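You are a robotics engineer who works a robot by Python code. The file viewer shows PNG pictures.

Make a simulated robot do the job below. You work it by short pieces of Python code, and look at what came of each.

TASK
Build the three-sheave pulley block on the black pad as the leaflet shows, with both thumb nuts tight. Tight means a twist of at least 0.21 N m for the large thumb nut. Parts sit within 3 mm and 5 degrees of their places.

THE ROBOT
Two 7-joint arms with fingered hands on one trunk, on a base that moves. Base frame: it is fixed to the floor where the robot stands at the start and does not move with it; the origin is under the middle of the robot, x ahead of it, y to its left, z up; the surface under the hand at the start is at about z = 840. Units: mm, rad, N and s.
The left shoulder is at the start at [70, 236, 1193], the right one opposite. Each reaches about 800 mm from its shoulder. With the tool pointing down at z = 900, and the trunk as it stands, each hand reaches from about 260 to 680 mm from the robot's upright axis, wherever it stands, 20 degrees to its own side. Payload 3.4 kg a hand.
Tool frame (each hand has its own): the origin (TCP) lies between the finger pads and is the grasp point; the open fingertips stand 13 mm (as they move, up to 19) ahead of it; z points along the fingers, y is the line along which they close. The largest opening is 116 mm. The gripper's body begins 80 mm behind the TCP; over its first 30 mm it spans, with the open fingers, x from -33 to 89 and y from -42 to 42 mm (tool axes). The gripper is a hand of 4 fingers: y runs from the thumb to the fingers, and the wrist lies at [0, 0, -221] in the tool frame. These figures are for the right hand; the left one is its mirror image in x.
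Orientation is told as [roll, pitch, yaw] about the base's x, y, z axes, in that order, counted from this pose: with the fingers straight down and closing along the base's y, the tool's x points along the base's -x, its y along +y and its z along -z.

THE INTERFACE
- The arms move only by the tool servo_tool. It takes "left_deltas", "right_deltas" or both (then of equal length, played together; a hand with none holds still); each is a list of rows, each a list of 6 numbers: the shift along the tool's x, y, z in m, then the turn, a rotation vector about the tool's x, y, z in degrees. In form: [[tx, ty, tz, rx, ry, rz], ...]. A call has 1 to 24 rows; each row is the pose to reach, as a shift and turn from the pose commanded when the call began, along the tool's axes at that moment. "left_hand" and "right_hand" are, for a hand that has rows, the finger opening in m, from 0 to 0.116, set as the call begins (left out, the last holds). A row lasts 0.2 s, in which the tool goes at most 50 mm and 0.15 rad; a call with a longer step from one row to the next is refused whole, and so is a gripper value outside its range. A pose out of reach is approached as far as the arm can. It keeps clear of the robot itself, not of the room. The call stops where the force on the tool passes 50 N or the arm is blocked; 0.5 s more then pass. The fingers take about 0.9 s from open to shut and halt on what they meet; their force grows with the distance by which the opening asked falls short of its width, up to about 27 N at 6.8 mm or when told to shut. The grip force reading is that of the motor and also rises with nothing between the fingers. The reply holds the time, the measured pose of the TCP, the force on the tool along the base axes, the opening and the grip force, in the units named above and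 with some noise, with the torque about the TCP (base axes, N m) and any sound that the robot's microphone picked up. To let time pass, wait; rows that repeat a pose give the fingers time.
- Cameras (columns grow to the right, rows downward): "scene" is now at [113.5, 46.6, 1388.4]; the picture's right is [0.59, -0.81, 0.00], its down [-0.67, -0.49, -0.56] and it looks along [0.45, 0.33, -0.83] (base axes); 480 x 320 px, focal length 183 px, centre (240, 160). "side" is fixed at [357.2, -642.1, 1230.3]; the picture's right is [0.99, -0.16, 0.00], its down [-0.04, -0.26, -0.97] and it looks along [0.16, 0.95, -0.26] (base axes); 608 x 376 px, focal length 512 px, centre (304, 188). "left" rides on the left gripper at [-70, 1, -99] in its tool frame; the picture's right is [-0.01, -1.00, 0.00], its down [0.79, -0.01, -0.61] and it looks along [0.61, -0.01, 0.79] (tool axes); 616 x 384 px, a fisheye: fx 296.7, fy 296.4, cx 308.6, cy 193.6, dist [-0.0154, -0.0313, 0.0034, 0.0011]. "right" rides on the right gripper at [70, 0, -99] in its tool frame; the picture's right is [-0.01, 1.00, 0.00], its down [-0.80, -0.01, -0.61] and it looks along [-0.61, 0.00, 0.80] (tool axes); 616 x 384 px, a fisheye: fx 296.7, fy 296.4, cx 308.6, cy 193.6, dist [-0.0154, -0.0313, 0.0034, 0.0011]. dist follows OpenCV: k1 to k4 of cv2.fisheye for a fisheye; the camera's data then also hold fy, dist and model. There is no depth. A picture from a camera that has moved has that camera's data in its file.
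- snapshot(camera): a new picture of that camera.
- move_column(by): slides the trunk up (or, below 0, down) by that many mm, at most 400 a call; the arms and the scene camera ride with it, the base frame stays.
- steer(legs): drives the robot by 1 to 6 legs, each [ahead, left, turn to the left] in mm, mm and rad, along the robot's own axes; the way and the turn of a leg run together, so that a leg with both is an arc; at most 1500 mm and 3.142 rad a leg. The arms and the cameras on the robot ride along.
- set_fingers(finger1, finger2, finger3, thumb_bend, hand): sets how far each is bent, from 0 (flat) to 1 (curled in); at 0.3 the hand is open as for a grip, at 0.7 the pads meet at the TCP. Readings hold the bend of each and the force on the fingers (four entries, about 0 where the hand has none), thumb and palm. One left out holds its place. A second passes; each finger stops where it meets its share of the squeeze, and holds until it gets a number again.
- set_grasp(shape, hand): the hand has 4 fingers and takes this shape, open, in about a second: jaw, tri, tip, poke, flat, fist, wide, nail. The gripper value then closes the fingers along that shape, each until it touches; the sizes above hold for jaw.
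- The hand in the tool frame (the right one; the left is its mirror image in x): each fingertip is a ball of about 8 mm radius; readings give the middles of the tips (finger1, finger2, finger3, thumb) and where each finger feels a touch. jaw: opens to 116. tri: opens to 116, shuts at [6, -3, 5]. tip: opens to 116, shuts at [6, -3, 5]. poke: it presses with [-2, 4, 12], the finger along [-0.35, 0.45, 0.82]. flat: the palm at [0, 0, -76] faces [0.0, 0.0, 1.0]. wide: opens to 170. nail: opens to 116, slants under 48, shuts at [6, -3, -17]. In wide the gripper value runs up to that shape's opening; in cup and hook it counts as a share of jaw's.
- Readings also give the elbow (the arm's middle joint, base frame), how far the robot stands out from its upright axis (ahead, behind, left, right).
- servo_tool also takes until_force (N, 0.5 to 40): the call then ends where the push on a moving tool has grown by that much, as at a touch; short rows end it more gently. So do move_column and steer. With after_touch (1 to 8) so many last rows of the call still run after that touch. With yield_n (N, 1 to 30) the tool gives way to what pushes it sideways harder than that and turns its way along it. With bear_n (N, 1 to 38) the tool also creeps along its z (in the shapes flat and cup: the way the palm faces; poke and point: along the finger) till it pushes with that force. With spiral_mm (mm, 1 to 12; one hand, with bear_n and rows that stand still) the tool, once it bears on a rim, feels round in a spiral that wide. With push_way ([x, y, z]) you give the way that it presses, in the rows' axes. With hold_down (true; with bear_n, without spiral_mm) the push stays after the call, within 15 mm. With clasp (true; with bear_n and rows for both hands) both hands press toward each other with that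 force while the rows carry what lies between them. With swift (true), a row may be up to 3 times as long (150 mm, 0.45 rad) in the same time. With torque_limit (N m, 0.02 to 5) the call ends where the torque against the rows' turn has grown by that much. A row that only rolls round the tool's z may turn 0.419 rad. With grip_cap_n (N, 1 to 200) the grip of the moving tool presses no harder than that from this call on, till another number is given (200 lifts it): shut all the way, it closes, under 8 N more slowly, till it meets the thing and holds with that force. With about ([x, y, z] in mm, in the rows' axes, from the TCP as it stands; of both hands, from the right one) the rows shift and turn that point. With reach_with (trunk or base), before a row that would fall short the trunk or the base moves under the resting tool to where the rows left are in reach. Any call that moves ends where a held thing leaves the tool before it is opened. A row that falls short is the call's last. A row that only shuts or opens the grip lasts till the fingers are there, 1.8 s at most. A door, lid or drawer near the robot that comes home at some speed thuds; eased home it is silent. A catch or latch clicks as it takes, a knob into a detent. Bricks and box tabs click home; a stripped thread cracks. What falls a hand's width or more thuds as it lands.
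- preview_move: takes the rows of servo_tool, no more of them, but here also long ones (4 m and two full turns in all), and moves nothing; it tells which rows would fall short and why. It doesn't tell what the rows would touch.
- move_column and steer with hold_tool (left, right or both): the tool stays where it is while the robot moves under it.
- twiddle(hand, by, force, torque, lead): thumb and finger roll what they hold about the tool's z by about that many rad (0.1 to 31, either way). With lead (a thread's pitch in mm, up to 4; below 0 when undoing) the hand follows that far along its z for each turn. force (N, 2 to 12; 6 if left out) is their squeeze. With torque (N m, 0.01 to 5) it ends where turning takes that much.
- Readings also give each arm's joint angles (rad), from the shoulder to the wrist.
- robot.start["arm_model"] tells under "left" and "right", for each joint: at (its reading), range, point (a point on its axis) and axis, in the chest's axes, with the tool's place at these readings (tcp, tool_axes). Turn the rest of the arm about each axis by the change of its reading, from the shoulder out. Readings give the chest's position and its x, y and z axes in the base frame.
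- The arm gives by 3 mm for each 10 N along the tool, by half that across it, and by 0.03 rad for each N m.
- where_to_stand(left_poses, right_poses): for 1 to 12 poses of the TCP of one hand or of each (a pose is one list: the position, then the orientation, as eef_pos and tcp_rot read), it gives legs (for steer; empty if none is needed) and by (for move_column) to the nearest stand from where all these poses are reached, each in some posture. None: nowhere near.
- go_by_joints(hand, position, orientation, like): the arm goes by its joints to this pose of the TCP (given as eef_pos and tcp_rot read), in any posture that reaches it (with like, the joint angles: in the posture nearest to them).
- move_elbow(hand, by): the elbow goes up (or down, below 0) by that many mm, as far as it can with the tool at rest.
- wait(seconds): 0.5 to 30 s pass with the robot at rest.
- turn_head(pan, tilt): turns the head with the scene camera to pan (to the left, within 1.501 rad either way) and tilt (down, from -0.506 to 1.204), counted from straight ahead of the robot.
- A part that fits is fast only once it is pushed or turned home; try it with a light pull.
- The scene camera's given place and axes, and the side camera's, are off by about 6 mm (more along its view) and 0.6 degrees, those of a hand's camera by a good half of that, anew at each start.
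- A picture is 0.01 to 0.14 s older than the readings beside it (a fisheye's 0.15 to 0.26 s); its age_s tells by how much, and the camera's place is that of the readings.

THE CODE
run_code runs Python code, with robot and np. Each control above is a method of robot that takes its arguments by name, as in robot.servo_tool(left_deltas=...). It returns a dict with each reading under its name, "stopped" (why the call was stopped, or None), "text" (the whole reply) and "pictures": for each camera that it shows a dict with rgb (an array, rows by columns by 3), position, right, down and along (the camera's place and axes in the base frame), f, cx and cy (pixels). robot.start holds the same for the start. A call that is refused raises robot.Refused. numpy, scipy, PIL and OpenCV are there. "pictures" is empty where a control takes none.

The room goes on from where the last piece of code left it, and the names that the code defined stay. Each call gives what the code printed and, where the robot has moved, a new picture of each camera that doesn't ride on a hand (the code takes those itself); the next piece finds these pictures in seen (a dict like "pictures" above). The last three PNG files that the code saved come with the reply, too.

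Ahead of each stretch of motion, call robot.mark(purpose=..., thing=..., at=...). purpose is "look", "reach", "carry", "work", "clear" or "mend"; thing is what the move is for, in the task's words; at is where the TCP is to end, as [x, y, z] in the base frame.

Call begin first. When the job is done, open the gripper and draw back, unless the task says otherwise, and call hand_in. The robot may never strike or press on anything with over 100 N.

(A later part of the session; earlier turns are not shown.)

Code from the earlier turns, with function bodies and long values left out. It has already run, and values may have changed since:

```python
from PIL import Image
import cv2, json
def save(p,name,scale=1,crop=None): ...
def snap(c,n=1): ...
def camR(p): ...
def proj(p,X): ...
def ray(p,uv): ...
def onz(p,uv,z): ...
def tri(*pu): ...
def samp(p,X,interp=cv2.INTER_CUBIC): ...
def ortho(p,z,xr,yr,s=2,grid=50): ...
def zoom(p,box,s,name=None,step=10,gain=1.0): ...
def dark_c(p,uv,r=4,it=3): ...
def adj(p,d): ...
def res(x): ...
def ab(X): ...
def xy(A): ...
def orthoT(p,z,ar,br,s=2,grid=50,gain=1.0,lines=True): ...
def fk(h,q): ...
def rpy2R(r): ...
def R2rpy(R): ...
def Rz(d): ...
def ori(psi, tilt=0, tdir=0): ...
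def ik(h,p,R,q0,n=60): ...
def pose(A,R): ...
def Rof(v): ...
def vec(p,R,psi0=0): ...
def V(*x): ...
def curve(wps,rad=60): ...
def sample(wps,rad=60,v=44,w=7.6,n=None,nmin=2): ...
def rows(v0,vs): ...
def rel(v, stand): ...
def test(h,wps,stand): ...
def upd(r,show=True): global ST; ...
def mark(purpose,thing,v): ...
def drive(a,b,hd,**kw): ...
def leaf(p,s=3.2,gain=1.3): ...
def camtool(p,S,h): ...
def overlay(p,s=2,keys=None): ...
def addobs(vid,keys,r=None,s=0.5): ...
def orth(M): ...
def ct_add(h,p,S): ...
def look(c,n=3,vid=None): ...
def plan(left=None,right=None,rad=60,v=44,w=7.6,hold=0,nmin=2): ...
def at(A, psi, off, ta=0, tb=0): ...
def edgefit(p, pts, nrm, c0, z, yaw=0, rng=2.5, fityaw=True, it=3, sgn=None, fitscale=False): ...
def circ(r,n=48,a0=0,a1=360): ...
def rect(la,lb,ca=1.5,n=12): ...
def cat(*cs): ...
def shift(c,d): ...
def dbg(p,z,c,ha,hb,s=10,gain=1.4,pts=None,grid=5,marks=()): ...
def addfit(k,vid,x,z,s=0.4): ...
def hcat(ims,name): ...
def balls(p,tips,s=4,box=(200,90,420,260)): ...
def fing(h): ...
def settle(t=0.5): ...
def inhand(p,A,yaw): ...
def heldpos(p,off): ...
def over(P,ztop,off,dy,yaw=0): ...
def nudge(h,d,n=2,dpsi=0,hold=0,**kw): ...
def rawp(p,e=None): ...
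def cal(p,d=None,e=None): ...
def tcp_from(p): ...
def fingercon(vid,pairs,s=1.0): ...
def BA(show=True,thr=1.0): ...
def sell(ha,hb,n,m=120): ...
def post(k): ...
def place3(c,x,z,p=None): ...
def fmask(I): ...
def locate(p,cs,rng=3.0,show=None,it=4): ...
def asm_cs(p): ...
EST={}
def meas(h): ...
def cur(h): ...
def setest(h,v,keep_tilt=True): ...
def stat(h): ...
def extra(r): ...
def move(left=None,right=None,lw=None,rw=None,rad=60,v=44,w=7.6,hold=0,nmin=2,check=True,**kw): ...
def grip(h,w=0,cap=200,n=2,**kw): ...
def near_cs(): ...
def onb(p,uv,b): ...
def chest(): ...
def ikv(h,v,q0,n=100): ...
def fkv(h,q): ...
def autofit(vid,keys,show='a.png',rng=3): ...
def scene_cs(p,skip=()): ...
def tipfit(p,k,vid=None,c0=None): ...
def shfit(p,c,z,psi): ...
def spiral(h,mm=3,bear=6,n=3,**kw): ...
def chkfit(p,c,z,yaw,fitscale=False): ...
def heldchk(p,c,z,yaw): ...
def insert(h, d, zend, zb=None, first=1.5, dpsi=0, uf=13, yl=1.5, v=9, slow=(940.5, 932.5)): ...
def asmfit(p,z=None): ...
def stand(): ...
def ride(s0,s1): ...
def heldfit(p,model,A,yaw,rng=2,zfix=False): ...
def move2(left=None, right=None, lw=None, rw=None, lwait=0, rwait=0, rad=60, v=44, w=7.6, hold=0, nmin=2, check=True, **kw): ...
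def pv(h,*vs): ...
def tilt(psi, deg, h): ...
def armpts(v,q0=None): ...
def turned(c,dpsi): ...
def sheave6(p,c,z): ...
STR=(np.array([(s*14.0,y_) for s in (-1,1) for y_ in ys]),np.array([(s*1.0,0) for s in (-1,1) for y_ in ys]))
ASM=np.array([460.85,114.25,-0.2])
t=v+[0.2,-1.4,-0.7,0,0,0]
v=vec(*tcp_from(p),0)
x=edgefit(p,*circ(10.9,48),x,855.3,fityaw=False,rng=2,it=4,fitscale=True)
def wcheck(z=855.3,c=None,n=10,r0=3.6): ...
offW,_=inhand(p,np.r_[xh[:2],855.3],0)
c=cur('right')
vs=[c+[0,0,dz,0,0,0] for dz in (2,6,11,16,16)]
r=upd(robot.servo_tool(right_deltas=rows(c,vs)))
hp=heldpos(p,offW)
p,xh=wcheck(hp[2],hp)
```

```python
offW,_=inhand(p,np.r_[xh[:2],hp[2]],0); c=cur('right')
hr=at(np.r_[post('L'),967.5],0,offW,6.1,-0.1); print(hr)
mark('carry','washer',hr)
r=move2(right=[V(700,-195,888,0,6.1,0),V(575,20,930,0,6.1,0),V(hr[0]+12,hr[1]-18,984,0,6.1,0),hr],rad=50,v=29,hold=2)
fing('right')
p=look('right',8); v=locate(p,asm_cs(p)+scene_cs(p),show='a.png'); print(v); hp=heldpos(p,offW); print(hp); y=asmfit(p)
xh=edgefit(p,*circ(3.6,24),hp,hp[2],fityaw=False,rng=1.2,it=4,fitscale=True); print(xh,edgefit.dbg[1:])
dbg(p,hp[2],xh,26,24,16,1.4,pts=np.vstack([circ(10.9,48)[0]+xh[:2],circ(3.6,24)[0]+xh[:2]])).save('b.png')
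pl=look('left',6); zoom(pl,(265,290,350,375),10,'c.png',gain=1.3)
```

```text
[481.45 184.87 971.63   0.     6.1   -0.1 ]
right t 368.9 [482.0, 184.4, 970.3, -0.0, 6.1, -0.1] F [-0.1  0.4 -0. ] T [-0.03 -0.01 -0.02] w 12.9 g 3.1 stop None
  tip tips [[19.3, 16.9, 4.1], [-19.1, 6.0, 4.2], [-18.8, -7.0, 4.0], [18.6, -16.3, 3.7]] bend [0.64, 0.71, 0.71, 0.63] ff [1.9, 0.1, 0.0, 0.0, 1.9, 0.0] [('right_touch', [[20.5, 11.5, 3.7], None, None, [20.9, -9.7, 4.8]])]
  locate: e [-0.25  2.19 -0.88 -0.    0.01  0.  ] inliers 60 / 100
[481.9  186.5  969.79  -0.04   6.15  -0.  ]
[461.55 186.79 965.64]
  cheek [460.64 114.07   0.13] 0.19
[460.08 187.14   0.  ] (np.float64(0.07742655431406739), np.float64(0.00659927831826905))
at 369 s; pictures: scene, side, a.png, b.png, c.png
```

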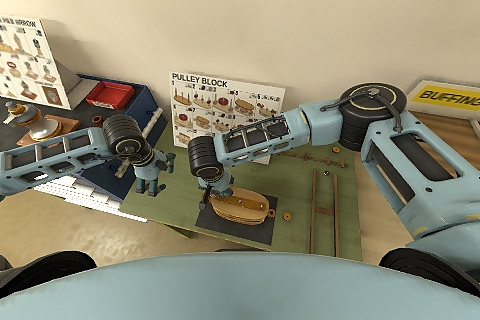

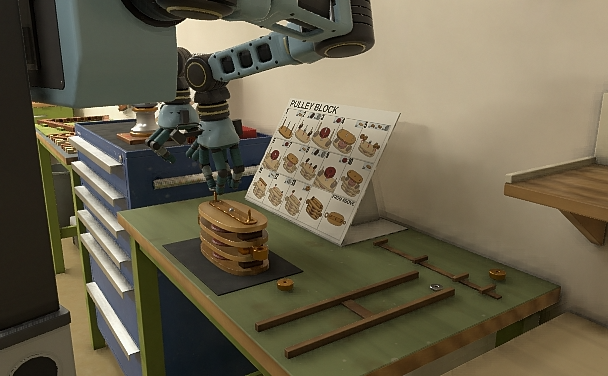

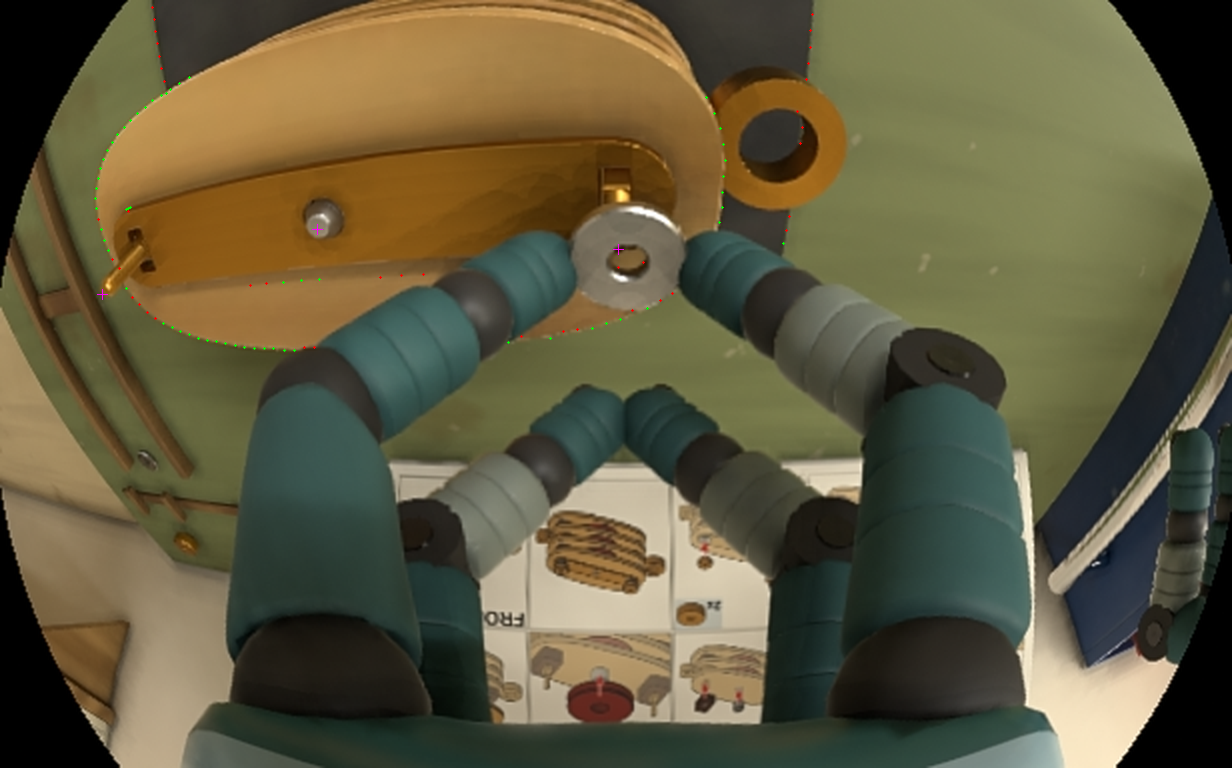

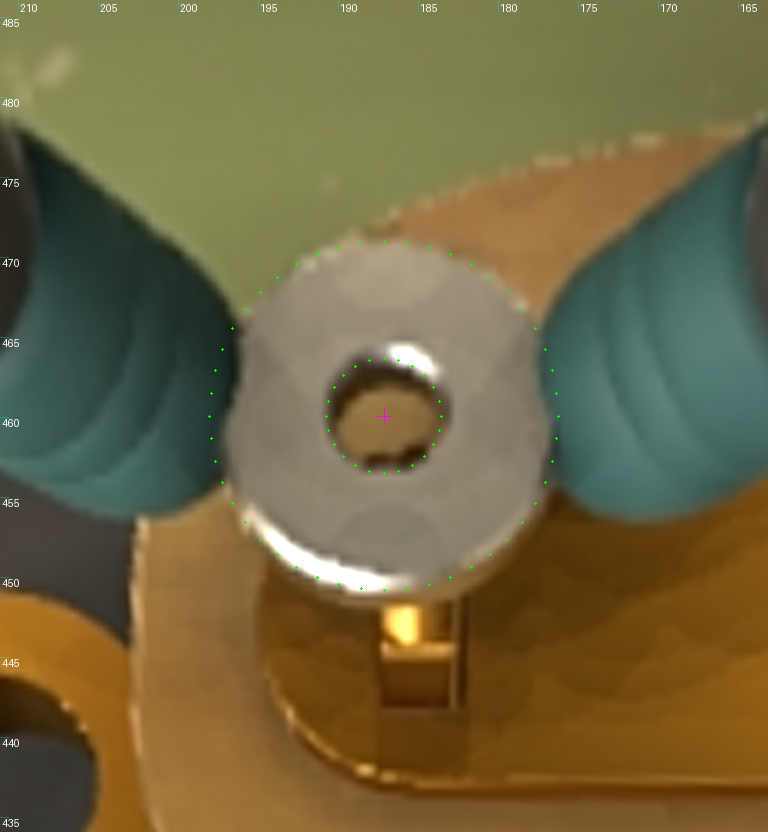

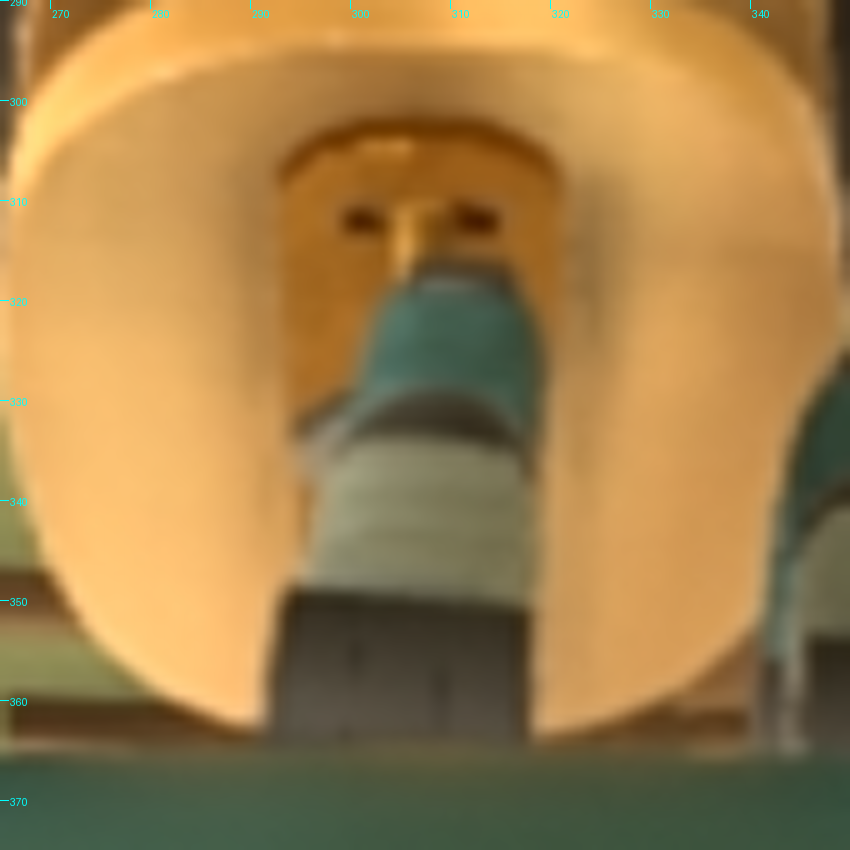

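```python
q=cal(p); print(ab(q['position']))
k=(STR[0][:,0]<0)|(STR[0][:,1]<10)
for z in (935.6,936.2,936.8):
    xo=edgefit(p,STR[0][k]*[13.7/14,1],STR[1][k],ASM,z,0,rng=2.0,it=4,fitscale=True); print(z,'strap',xo,np.round(edgefit.dbg[1:],2),'a at stud',xo[0]-70.9*np.sin(np.radians(xo[2])))
im1=dbg(p,936.2,[461,150],22,55,12,1.5,grid=5,marks=[post('L'),post('C')]); im1.save('a.png')
t,_=tipfit(p,'C'); print('axle tip',t,edgefit.dbg[1:])
x2=edgefit(p,*circ(10.7,48),xh,hp[2],fityaw=False,rng=1.2,it=4,fitscale=True); print('washer rim',x2,edgefit.dbg[1:])
zoom(look('side',10),(200,165,245,215),20,'b.png',gain=1.5)
```

```text
[ 404.35  186.44 1057.22]
935.6 strap [461.62 114.25  -0.11] [0.1  0.29] a at stud 461.7585759286273
936.2 strap [461.31 114.25  -0.09] [0.1  0.18] a at stud 461.41538602566095
936.8 strap [460.99 114.25  -0.08] [0.1  0.08] a at stud 461.0838032838545
axle tip [460.82 113.84   0.  ] (np.float64(0.21112951429750532), np.float64(0.0))
washer rim [460.1  186.99   0.  ] (np.float64(0.21290517154554328), np.float64(0.24304115325763628))
at 369 s; pictures: a.png, b.png
```

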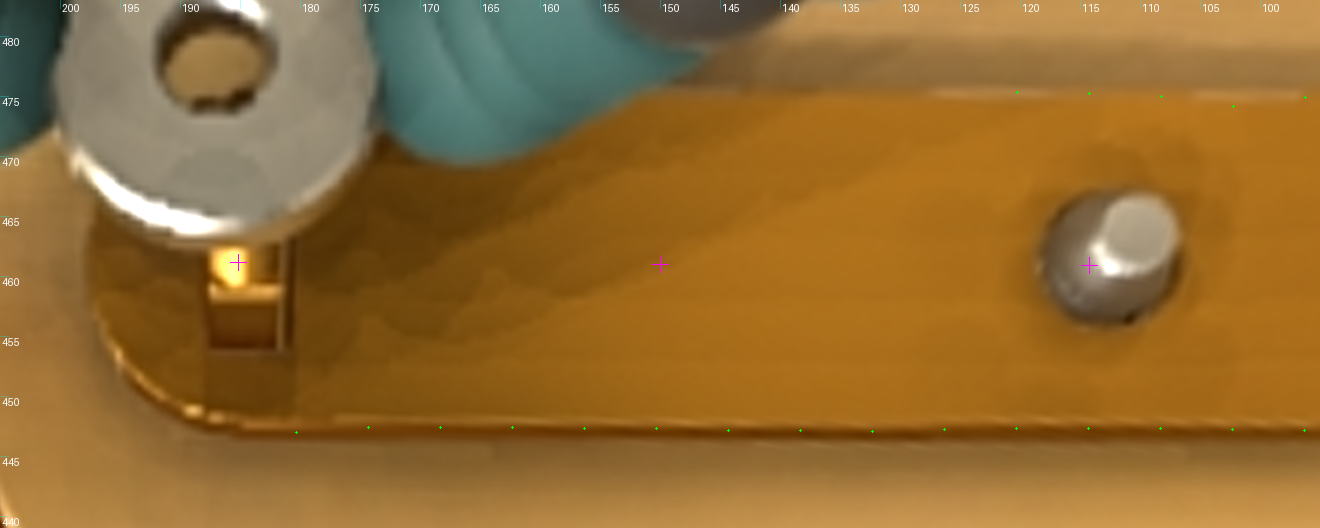

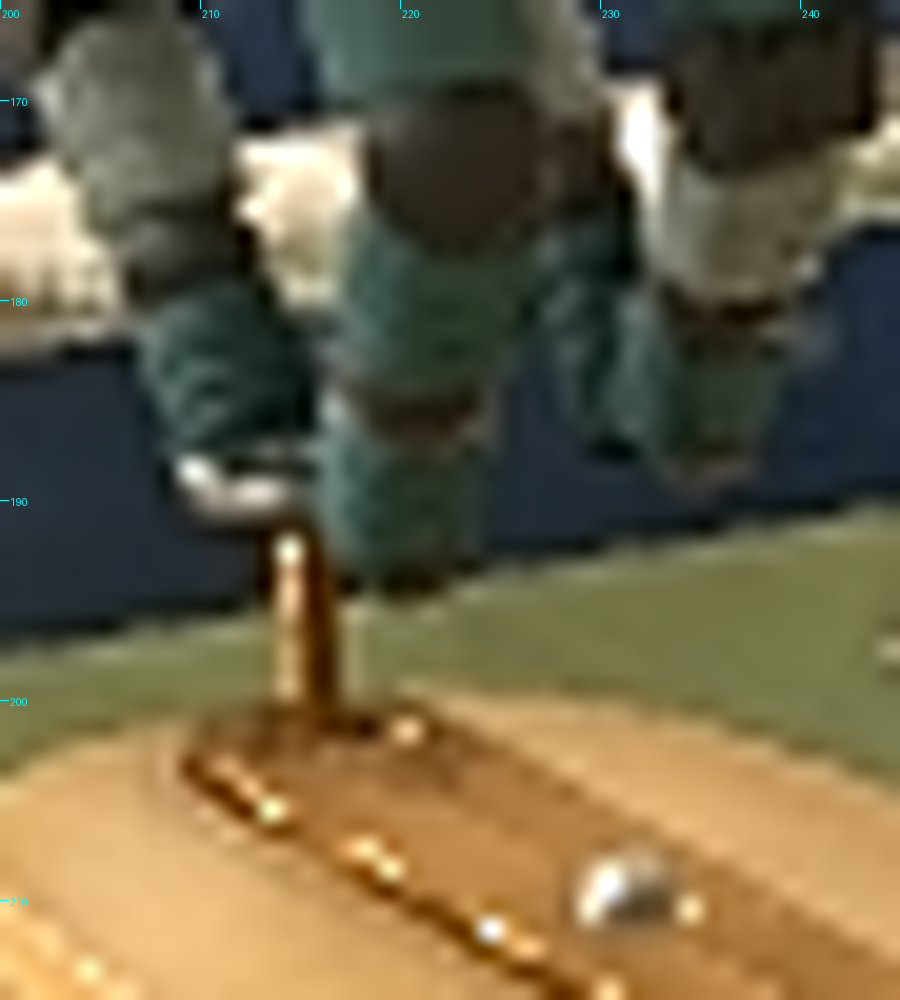

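```python
setest('right',v); v0=cur('right'); t=v0.copy(); t[:2]+=[1.15,-2.3]
zs=v0[2]+np.array([-1,-1.5,-2.5,-4,-5.5,-7,-9,-13,-17.5])
vs=[np.r_[t[:2],z,t[3:]] for z in zs]
mark('carry','washer',vs[-1])
r=upd(robot.servo_tool(right_deltas=rows(v0,vs),until_force=2.5)); m=stat('right'); extra(r); fing('right')
EST['right']=vs[-1].copy() if not r['stopped'] else np.r_[t[:2],m[2]-0.5,t[3:]]
p=look('right',6); Image.fromarray(np.clip(p['rgb']*1.3,0,255).astype(np.uint8)).resize((1232,768),Image.LANCZOS).save('a.png')
zoom(look('side',10),(200,165,245,215),20,'b.png',gain=1.5)
```

```text
right t 371.3 [482.2, 181.3, 957.3, -0.0, 6.1, -0.1] F [ 0.2 -1.  -0.5] T [0.02 0.01 0.02] w 1.2 g 0.0 stop stopped in row 9 (right hand): the held thing left the tool; the commanded pose is now the measured one
['stopped in row 9 (right hand): the held thing left the tool; the commanded pose is now the measured one']
  tip tips [[19.4, 9.8, 3.8], [-18.9, 7.5, 5.4], [-19.9, -7.3, 5.5], [18.4, -11.0, 5.3]] bend [0.68, 0.7, 0.7, 0.68] ff [0.5, 0.1, 0.0, 0.0, 0.0, 0.1] [('right_touch', [[21.5, 3.2, 3.5], None, None, None])]
at 371 s; pictures: scene, side, a.png, b.png
```

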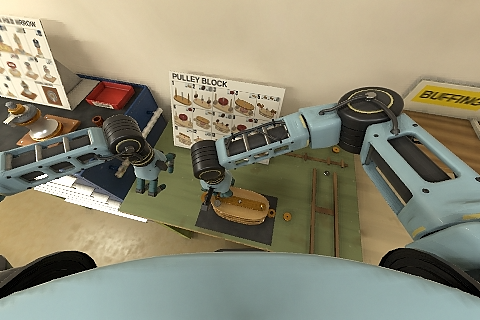

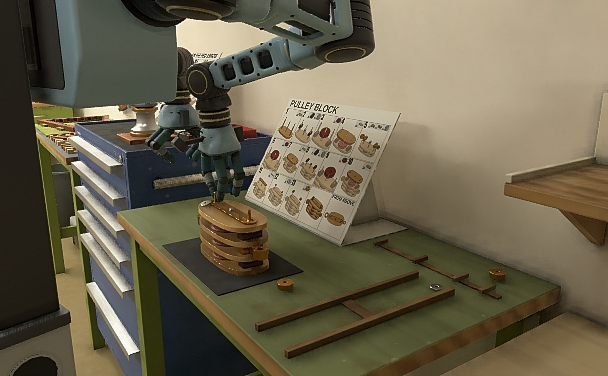

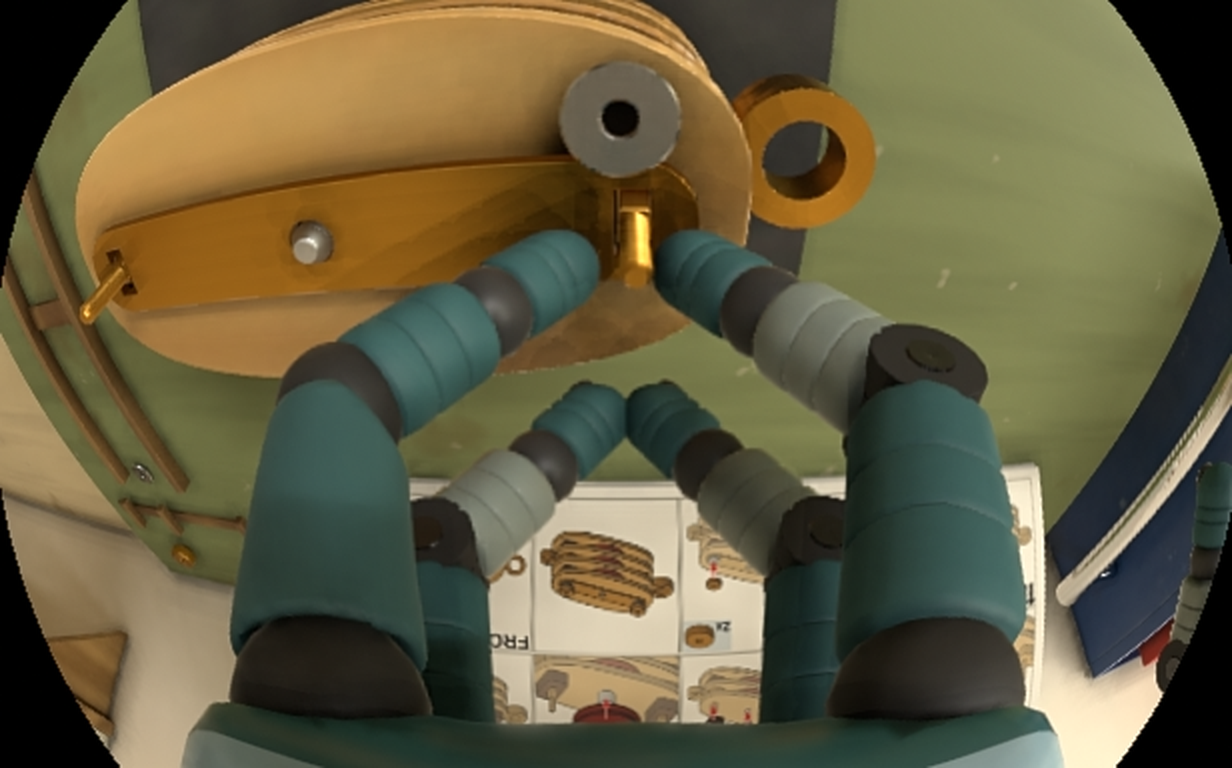

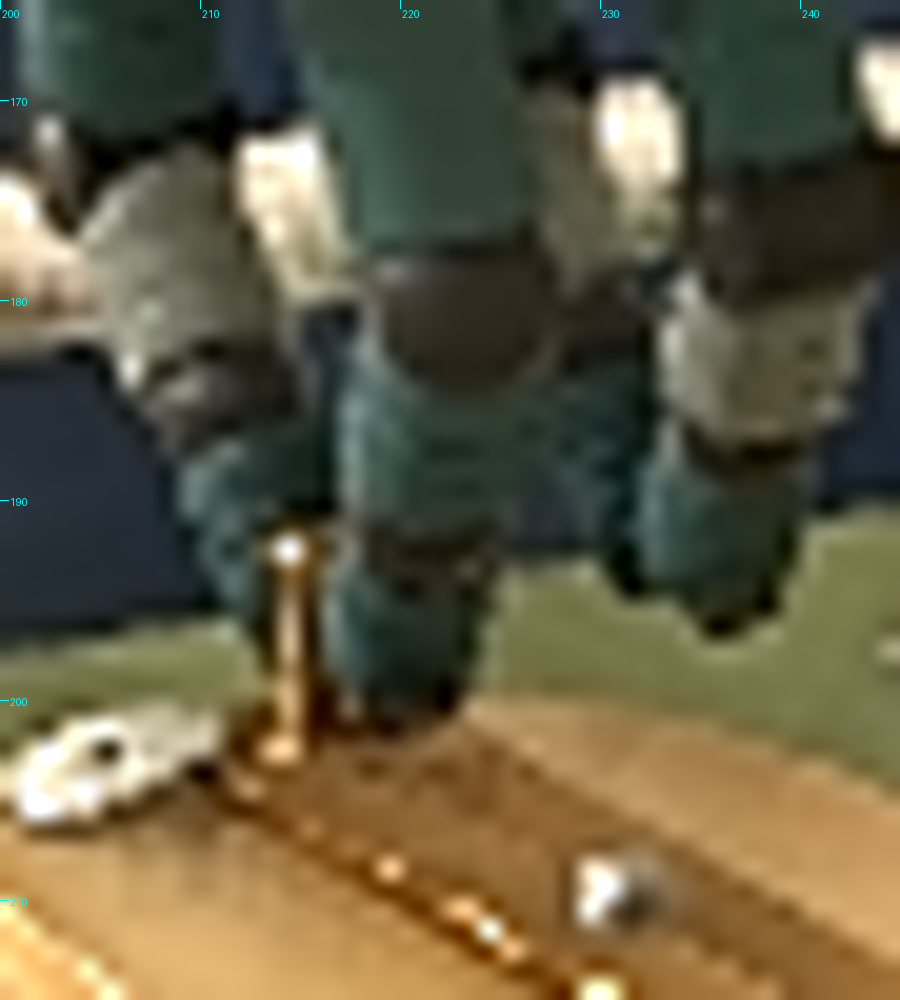

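```python
setest('right',meas('right')); c=cur('right')
t=V(459.5,182,972,0)
mark('mend','washer',t)
r=move2(right=[c+[0,0,20,0,-2,0],t],rw=30,rwait=1,rad=10,v=15)
r=upd(robot.set_grasp(shape='nail',hand='right')); extra(r); stat('right')
p=look('right',8); v=locate(p,asm_cs(p)+scene_cs(p),show='a.png'); print(v); y=asmfit(p)
dbg(p,937,[445,180],30,36,14,1.5,grid=5,pts=[]).save('b.png')
zoom(look('side',10),(190,180,235,220),22,'c.png',gain=1.3)
```

```text
right t 373.4 [460.7, 182.7, 972.9, 0.1, -0.1, -0.0] F [-0.1 -0.4  0.2] T [-0.02 -0.   -0.01] w 29.2 g 0.0 stop None
right t 374.3 [460.7, 182.6, 972.9, 0.1, -0.1, -0.0] F [ 0.6 -0.1  0.8] T [0.   0.01 0.03] w 115.6 g 0.1 stop None
  locate: e [ 0.23  0.15 -0.4  -0.04  0.    0.01] inliers 58 / 99
[461.02 183.24 972.5    0.13  -0.17  -0.03]
  cheek [460.92 114.01   0.05] 0.1
at 374 s; pictures: scene, side, a.png, b.png, c.png
```

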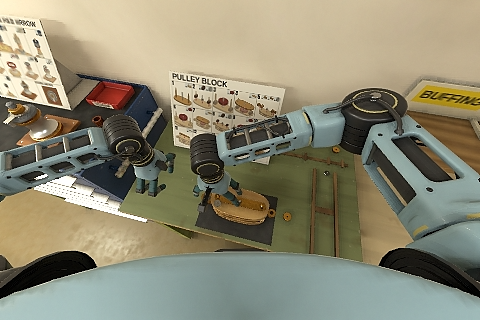

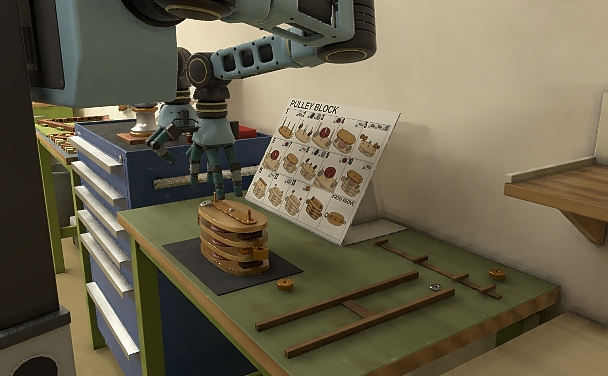

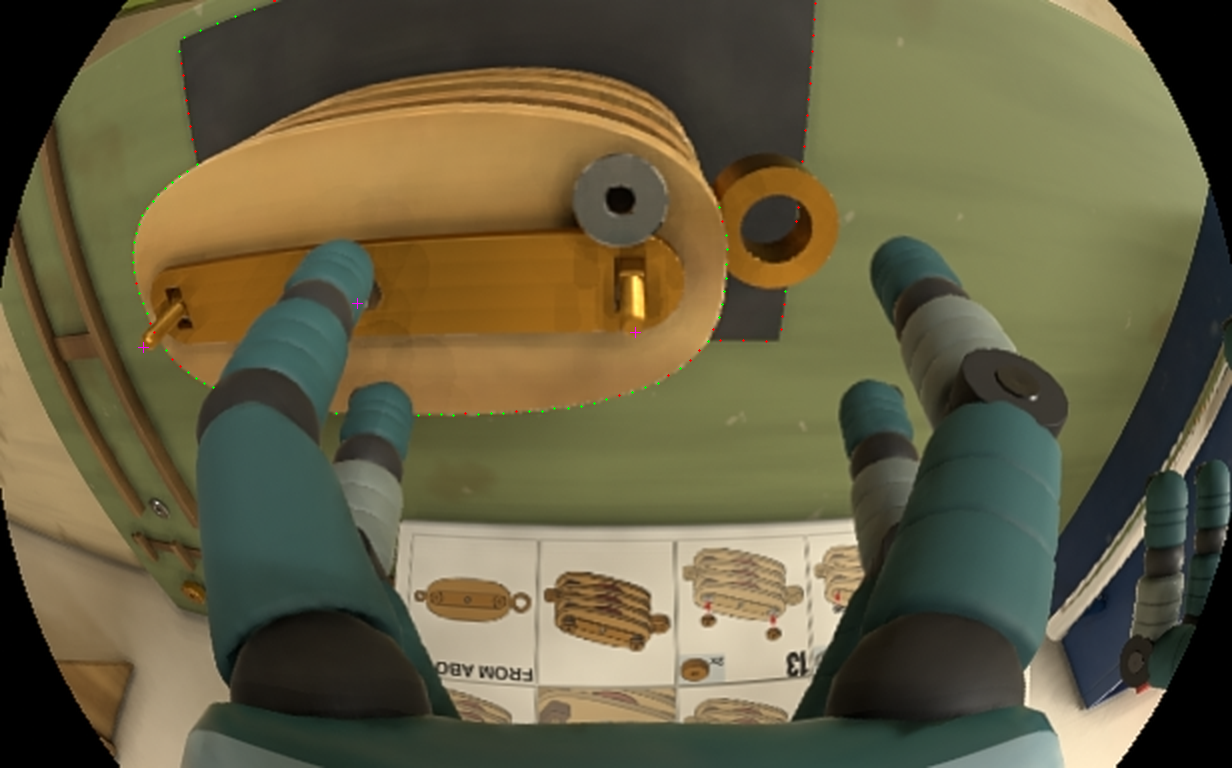

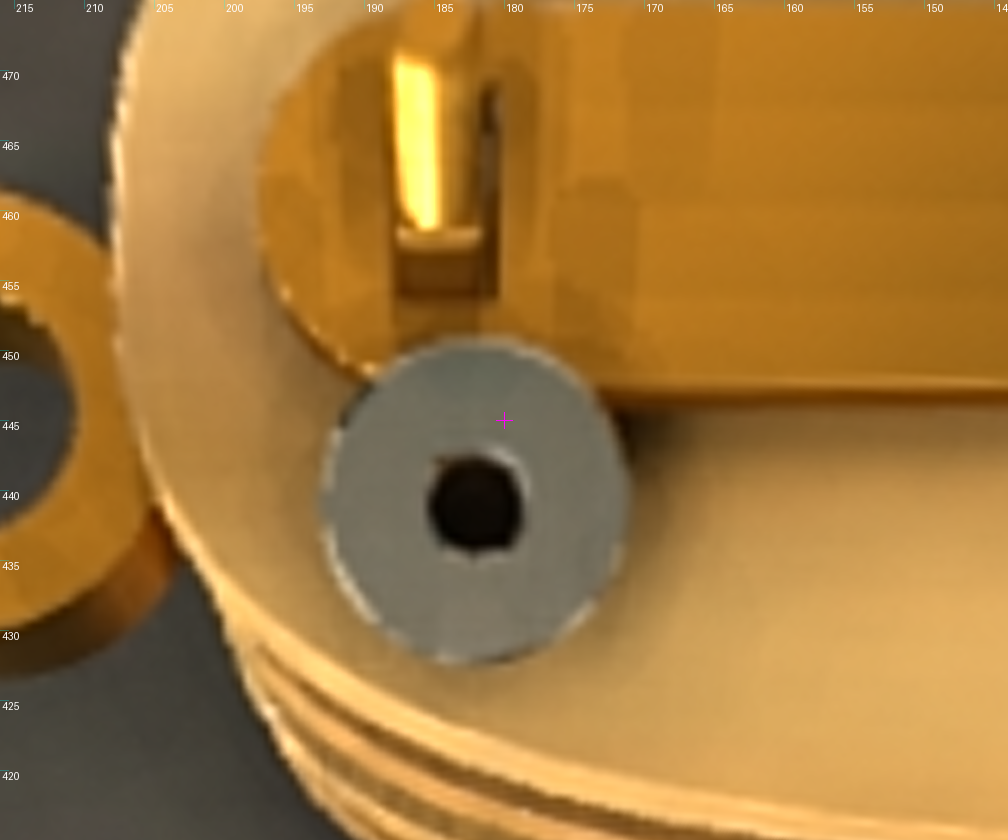

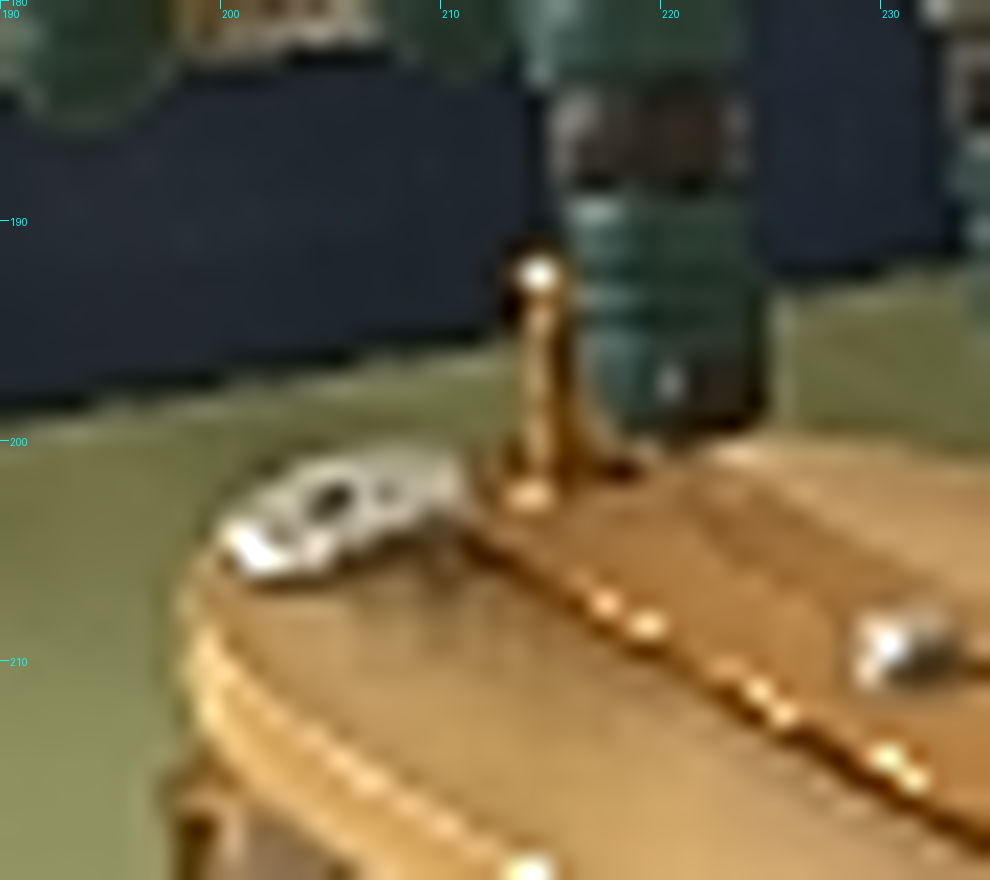

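```python
setest('right',v); c=cur('right'); ASM=np.array([460.9,114.0,-0.1])
W0=np.array([439.0,182.1,937.9])
g=at(W0,0,[19.2,0,-11.5],11,0); print(g)
vs=[np.r_[c[:2]+(g[:2]-c[:2])*s,z,0,11*s,0] for s,z in ((0.3,971),(0.6,969),(0.9,966),(1,962),(1,955),(1,947),(1,939),(1,g[2]+4),(1,g[2]+2),(1,g[2]+2))]
mark('mend','washer',g)
r=upd(robot.servo_tool(right_deltas=rows(c,vs),right_hand=0.029,until_force=4)); extra(r); EST['right']=vs[-1].copy(); stat('right'); fing('right')
p=look('right',8); v=locate(p,asm_cs(p)+scene_cs(p),show='a.png'); print(v); y=asmfit(p)
def tiltfit(p,c,n,r=10.8,rng=1.5):
    # fit a circle in the plane through c with normal n (bench frame); returns the centre
    q=cal(p); n=np.array(n,float)/np.linalg.norm(n); e1=np.cross([0,1,0],n); e1/=np.linalg.norm(e1); e2=np.cross(n,e1); c=np.array(c,float)
    an=np.radians(np.arange(0,360,7.5)); N=np.outer(np.cos(an),e1)+np.outer(np.sin(an),e2); ts=np.arange(-rng,rng+.01,0.1); dr=0
    for k in range(4):
        S=c+N[:,None,:]*(r+dr+ts)[None,:,None]; I=cv2.GaussianBlur(samp(q,xy(S)),(0,0),sigmaX=2,sigmaY=0.6)
        G=np.linalg.norm(np.gradient(I,axis=1),axis=2); j=G.argmax(1); t=ts[j]; wt=np.minimum(G.max(1)/np.median(G.max(1)),1)*((j>0)&(j<len(ts)-1))
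        A=np.c_[np.cos(an),np.sin(an),np.ones(len(an))]; d=np.zeros(3)
        for m in range(8):
            e=t-A@d; ww=wt/(1+(e/0.25)**2) if m else wt; d=np.linalg.solve(A.T@(A*ww[:,None])+1e-6*np.eye(3),A.T@(ww*t))
        c=c+d[0]*e1+d[1]*e2; dr+=d[2]
    return c,r+dr
nW=[-np.sin(np.radians(11)),0,np.cos(np.radians(11))]
cw,rw_=tiltfit(p,W0,nW); print(cw,rw_,inhand(p,cw,0)[0])
```

```text
[460.04 182.1  930.27   0.    11.     0.  ]
right t 376.9 [460.0, 181.3, 932.1, 0.0, 10.9, 0.2] F [ 0.   1.2 -0.2] T [-0.03 -0.01 -0.01] w 30.0 g 0.0 stop None
  nail tips [[19.9, 23.1, -16.9], [-19.2, 23.1, -17.1], [-18.9, -23.5, -17.3], [18.9, -23.1, -18.1]] bend [0.64, 0.64, 0.63, 0.48] ff [0.1, 0.0, 0.0, 0.0, 0.0, 0.0] []
  locate: e [ 1.01  0.27 -0.55 -0.03 -0.    0.03] inliers 41 / 82
[460.7  181.49 932.49  -0.02  10.91   0.13]
  cheek [461.59 112.34   0.1 ] 0.28
[439.54 180.95 938.01] 11.223700225408209 [19.73 -0.52 -9.42]
at 377 s; pictures: scene, side, a.png
```

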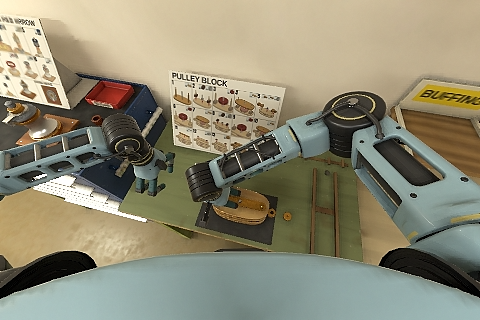

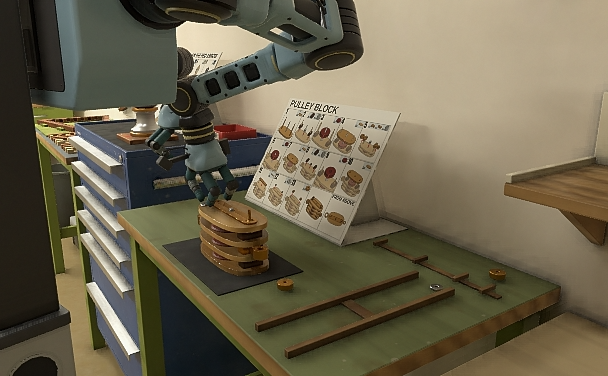

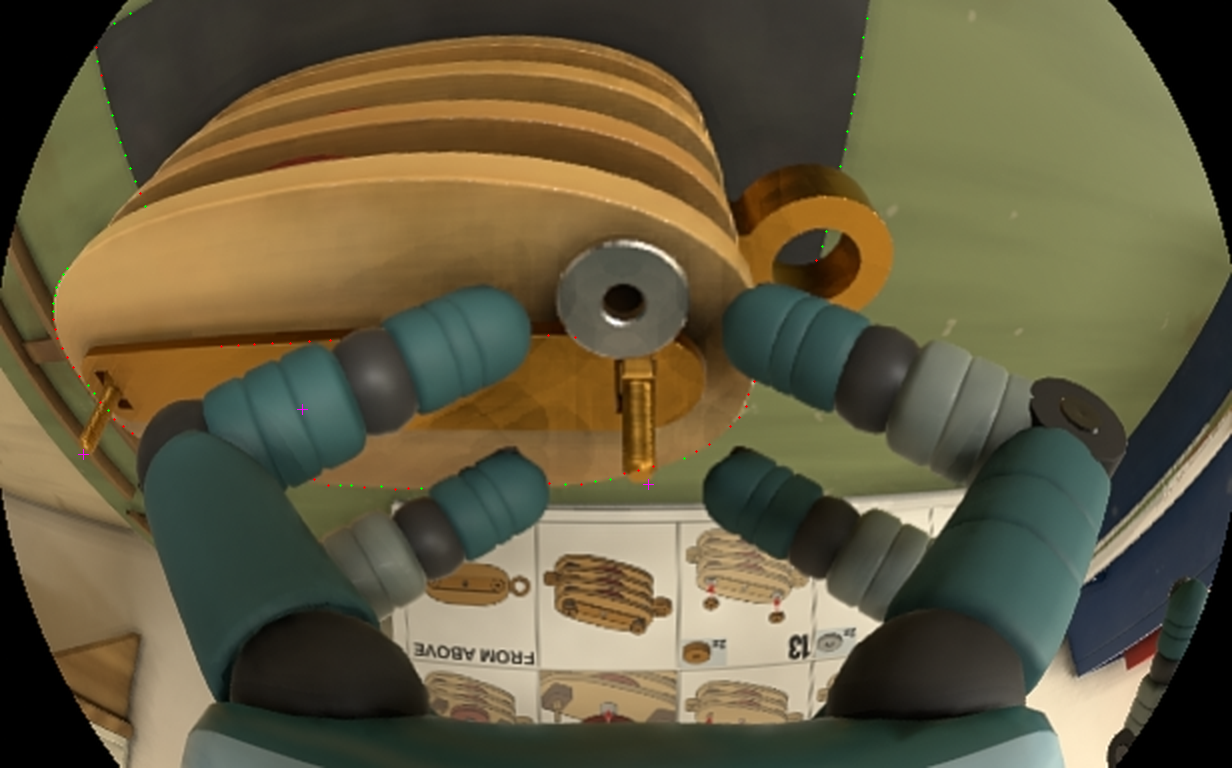

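```python
import dis
p=look('right',6)
from PIL import Image
Image.fromarray(np.clip(p['rgb'],0,255).astype('uint8')).resize((1232,768),Image.LANCZOS).save('a.png')
zoom(look('side',10),(170,170,300,290),7,'b.png',gain=1.5)
print(stat('right')); print(fing('right'))
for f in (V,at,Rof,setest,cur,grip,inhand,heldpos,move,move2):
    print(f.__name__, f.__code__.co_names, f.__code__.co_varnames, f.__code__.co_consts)
```

```text
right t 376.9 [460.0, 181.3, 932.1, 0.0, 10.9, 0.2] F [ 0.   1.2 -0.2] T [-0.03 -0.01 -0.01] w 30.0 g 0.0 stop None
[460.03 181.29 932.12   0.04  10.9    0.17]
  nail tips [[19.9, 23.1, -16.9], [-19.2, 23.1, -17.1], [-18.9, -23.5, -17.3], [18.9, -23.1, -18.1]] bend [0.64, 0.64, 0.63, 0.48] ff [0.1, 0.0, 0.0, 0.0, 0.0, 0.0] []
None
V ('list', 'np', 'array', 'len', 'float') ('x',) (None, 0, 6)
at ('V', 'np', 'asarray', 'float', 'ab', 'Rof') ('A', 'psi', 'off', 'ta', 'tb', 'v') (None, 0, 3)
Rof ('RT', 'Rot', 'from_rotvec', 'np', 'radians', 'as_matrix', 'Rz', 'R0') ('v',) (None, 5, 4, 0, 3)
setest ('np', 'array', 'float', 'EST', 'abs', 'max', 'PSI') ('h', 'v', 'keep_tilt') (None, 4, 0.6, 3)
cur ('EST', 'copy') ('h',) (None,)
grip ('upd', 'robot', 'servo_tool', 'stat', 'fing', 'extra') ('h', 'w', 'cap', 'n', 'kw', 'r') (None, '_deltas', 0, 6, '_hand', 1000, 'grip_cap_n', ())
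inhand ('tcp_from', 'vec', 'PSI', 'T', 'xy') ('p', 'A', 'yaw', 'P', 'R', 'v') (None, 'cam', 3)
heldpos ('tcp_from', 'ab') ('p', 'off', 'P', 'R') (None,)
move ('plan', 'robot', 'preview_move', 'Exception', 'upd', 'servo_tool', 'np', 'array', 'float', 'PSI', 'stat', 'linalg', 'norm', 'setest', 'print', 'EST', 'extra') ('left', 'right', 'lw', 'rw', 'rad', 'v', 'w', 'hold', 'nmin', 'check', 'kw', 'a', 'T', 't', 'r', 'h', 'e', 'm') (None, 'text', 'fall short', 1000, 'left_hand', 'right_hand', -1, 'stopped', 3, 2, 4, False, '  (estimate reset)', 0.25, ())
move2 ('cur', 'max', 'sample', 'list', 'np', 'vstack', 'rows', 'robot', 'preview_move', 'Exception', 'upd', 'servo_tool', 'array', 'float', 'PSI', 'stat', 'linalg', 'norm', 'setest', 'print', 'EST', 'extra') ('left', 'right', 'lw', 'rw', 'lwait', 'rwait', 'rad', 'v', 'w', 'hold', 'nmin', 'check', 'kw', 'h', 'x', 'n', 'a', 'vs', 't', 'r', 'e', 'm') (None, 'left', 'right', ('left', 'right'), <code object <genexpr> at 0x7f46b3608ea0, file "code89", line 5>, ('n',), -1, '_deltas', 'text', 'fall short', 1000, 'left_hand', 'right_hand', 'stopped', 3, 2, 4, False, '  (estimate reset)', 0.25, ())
at 377 s; pictures: a.png, b.png
```

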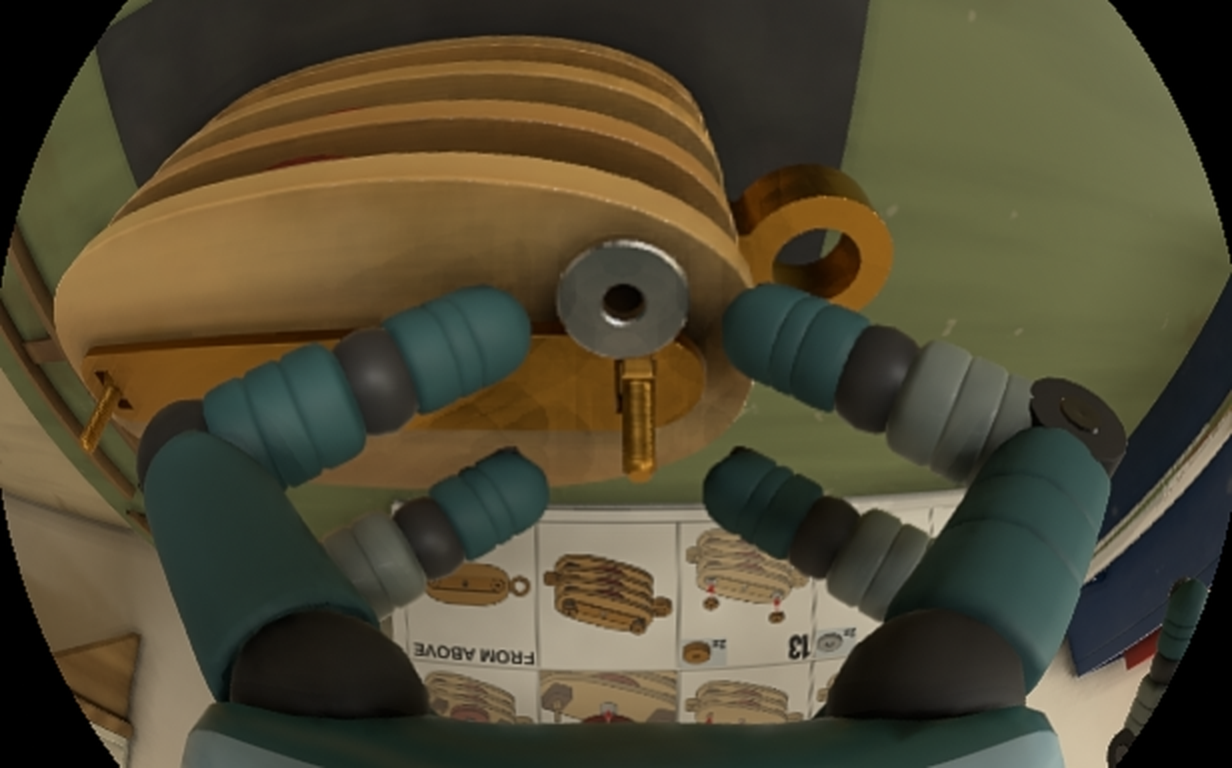

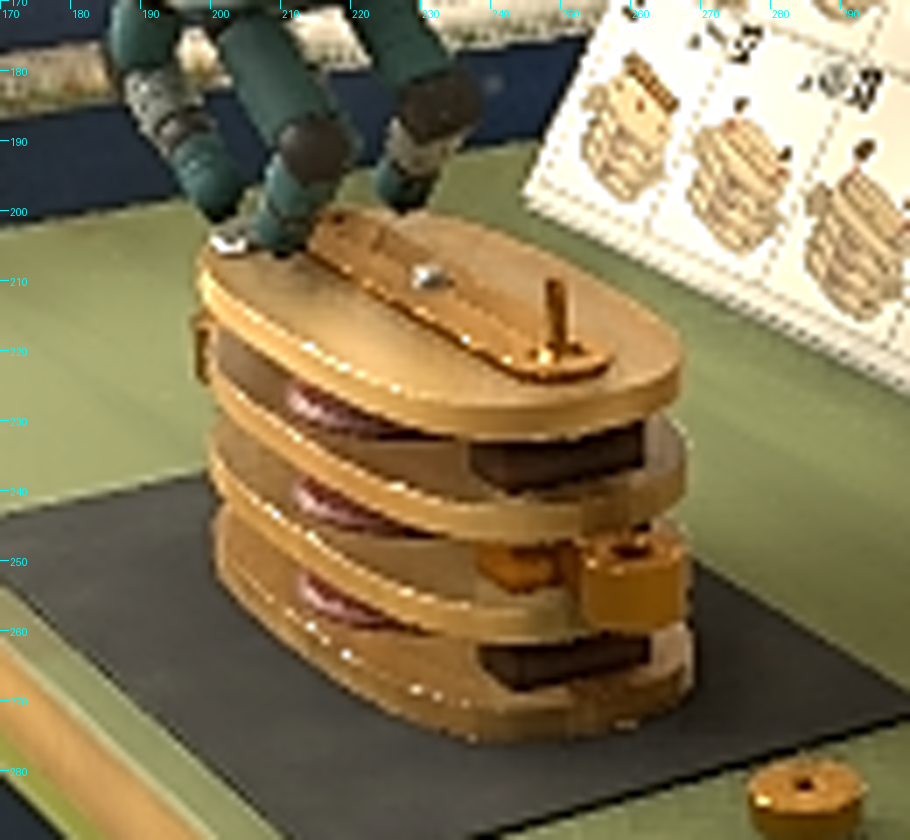

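```python
P,R=tcp_from(p)
print(P,R)
def onx(p,uv,x):
    P,R=tcp_from(p)
    o,d=ray(p,uv)
    o=R.T@(np.array(o)-P); d=R.T@np.array(d)
    t=(x-o[0])/d[0]
    return o+t*d
try:
    for uv in [(255,224.5),(371.5,224.5),(274.5,247),(351.5,244)]:
        print(uv,onx(p,uv,-19).round(1))
except Exception as e:
    print(e, ray(p,(255,225)))
zoom(p,(225,205,405,275),7,'a.png',gain=2.0)
zoom(p,(215,110,405,195),7,'b.png',gain=2.0)
pl=look('left',6)
Image.fromarray(np.clip(pl['rgb']*1.3,0,255).astype('uint8')).resize((1232,768),Image.LANCZOS).save('c.png')
```

```text
[341.22 357.37 933.04] [[-0.89 -0.42  0.17]
 [-0.41  0.91  0.08]
 [-0.19  0.   -0.98]]
too many values to unpack (expected 2) [ 0.8   0.17 -0.57]
at 377 s; pictures: a.png, b.png, c.png
```

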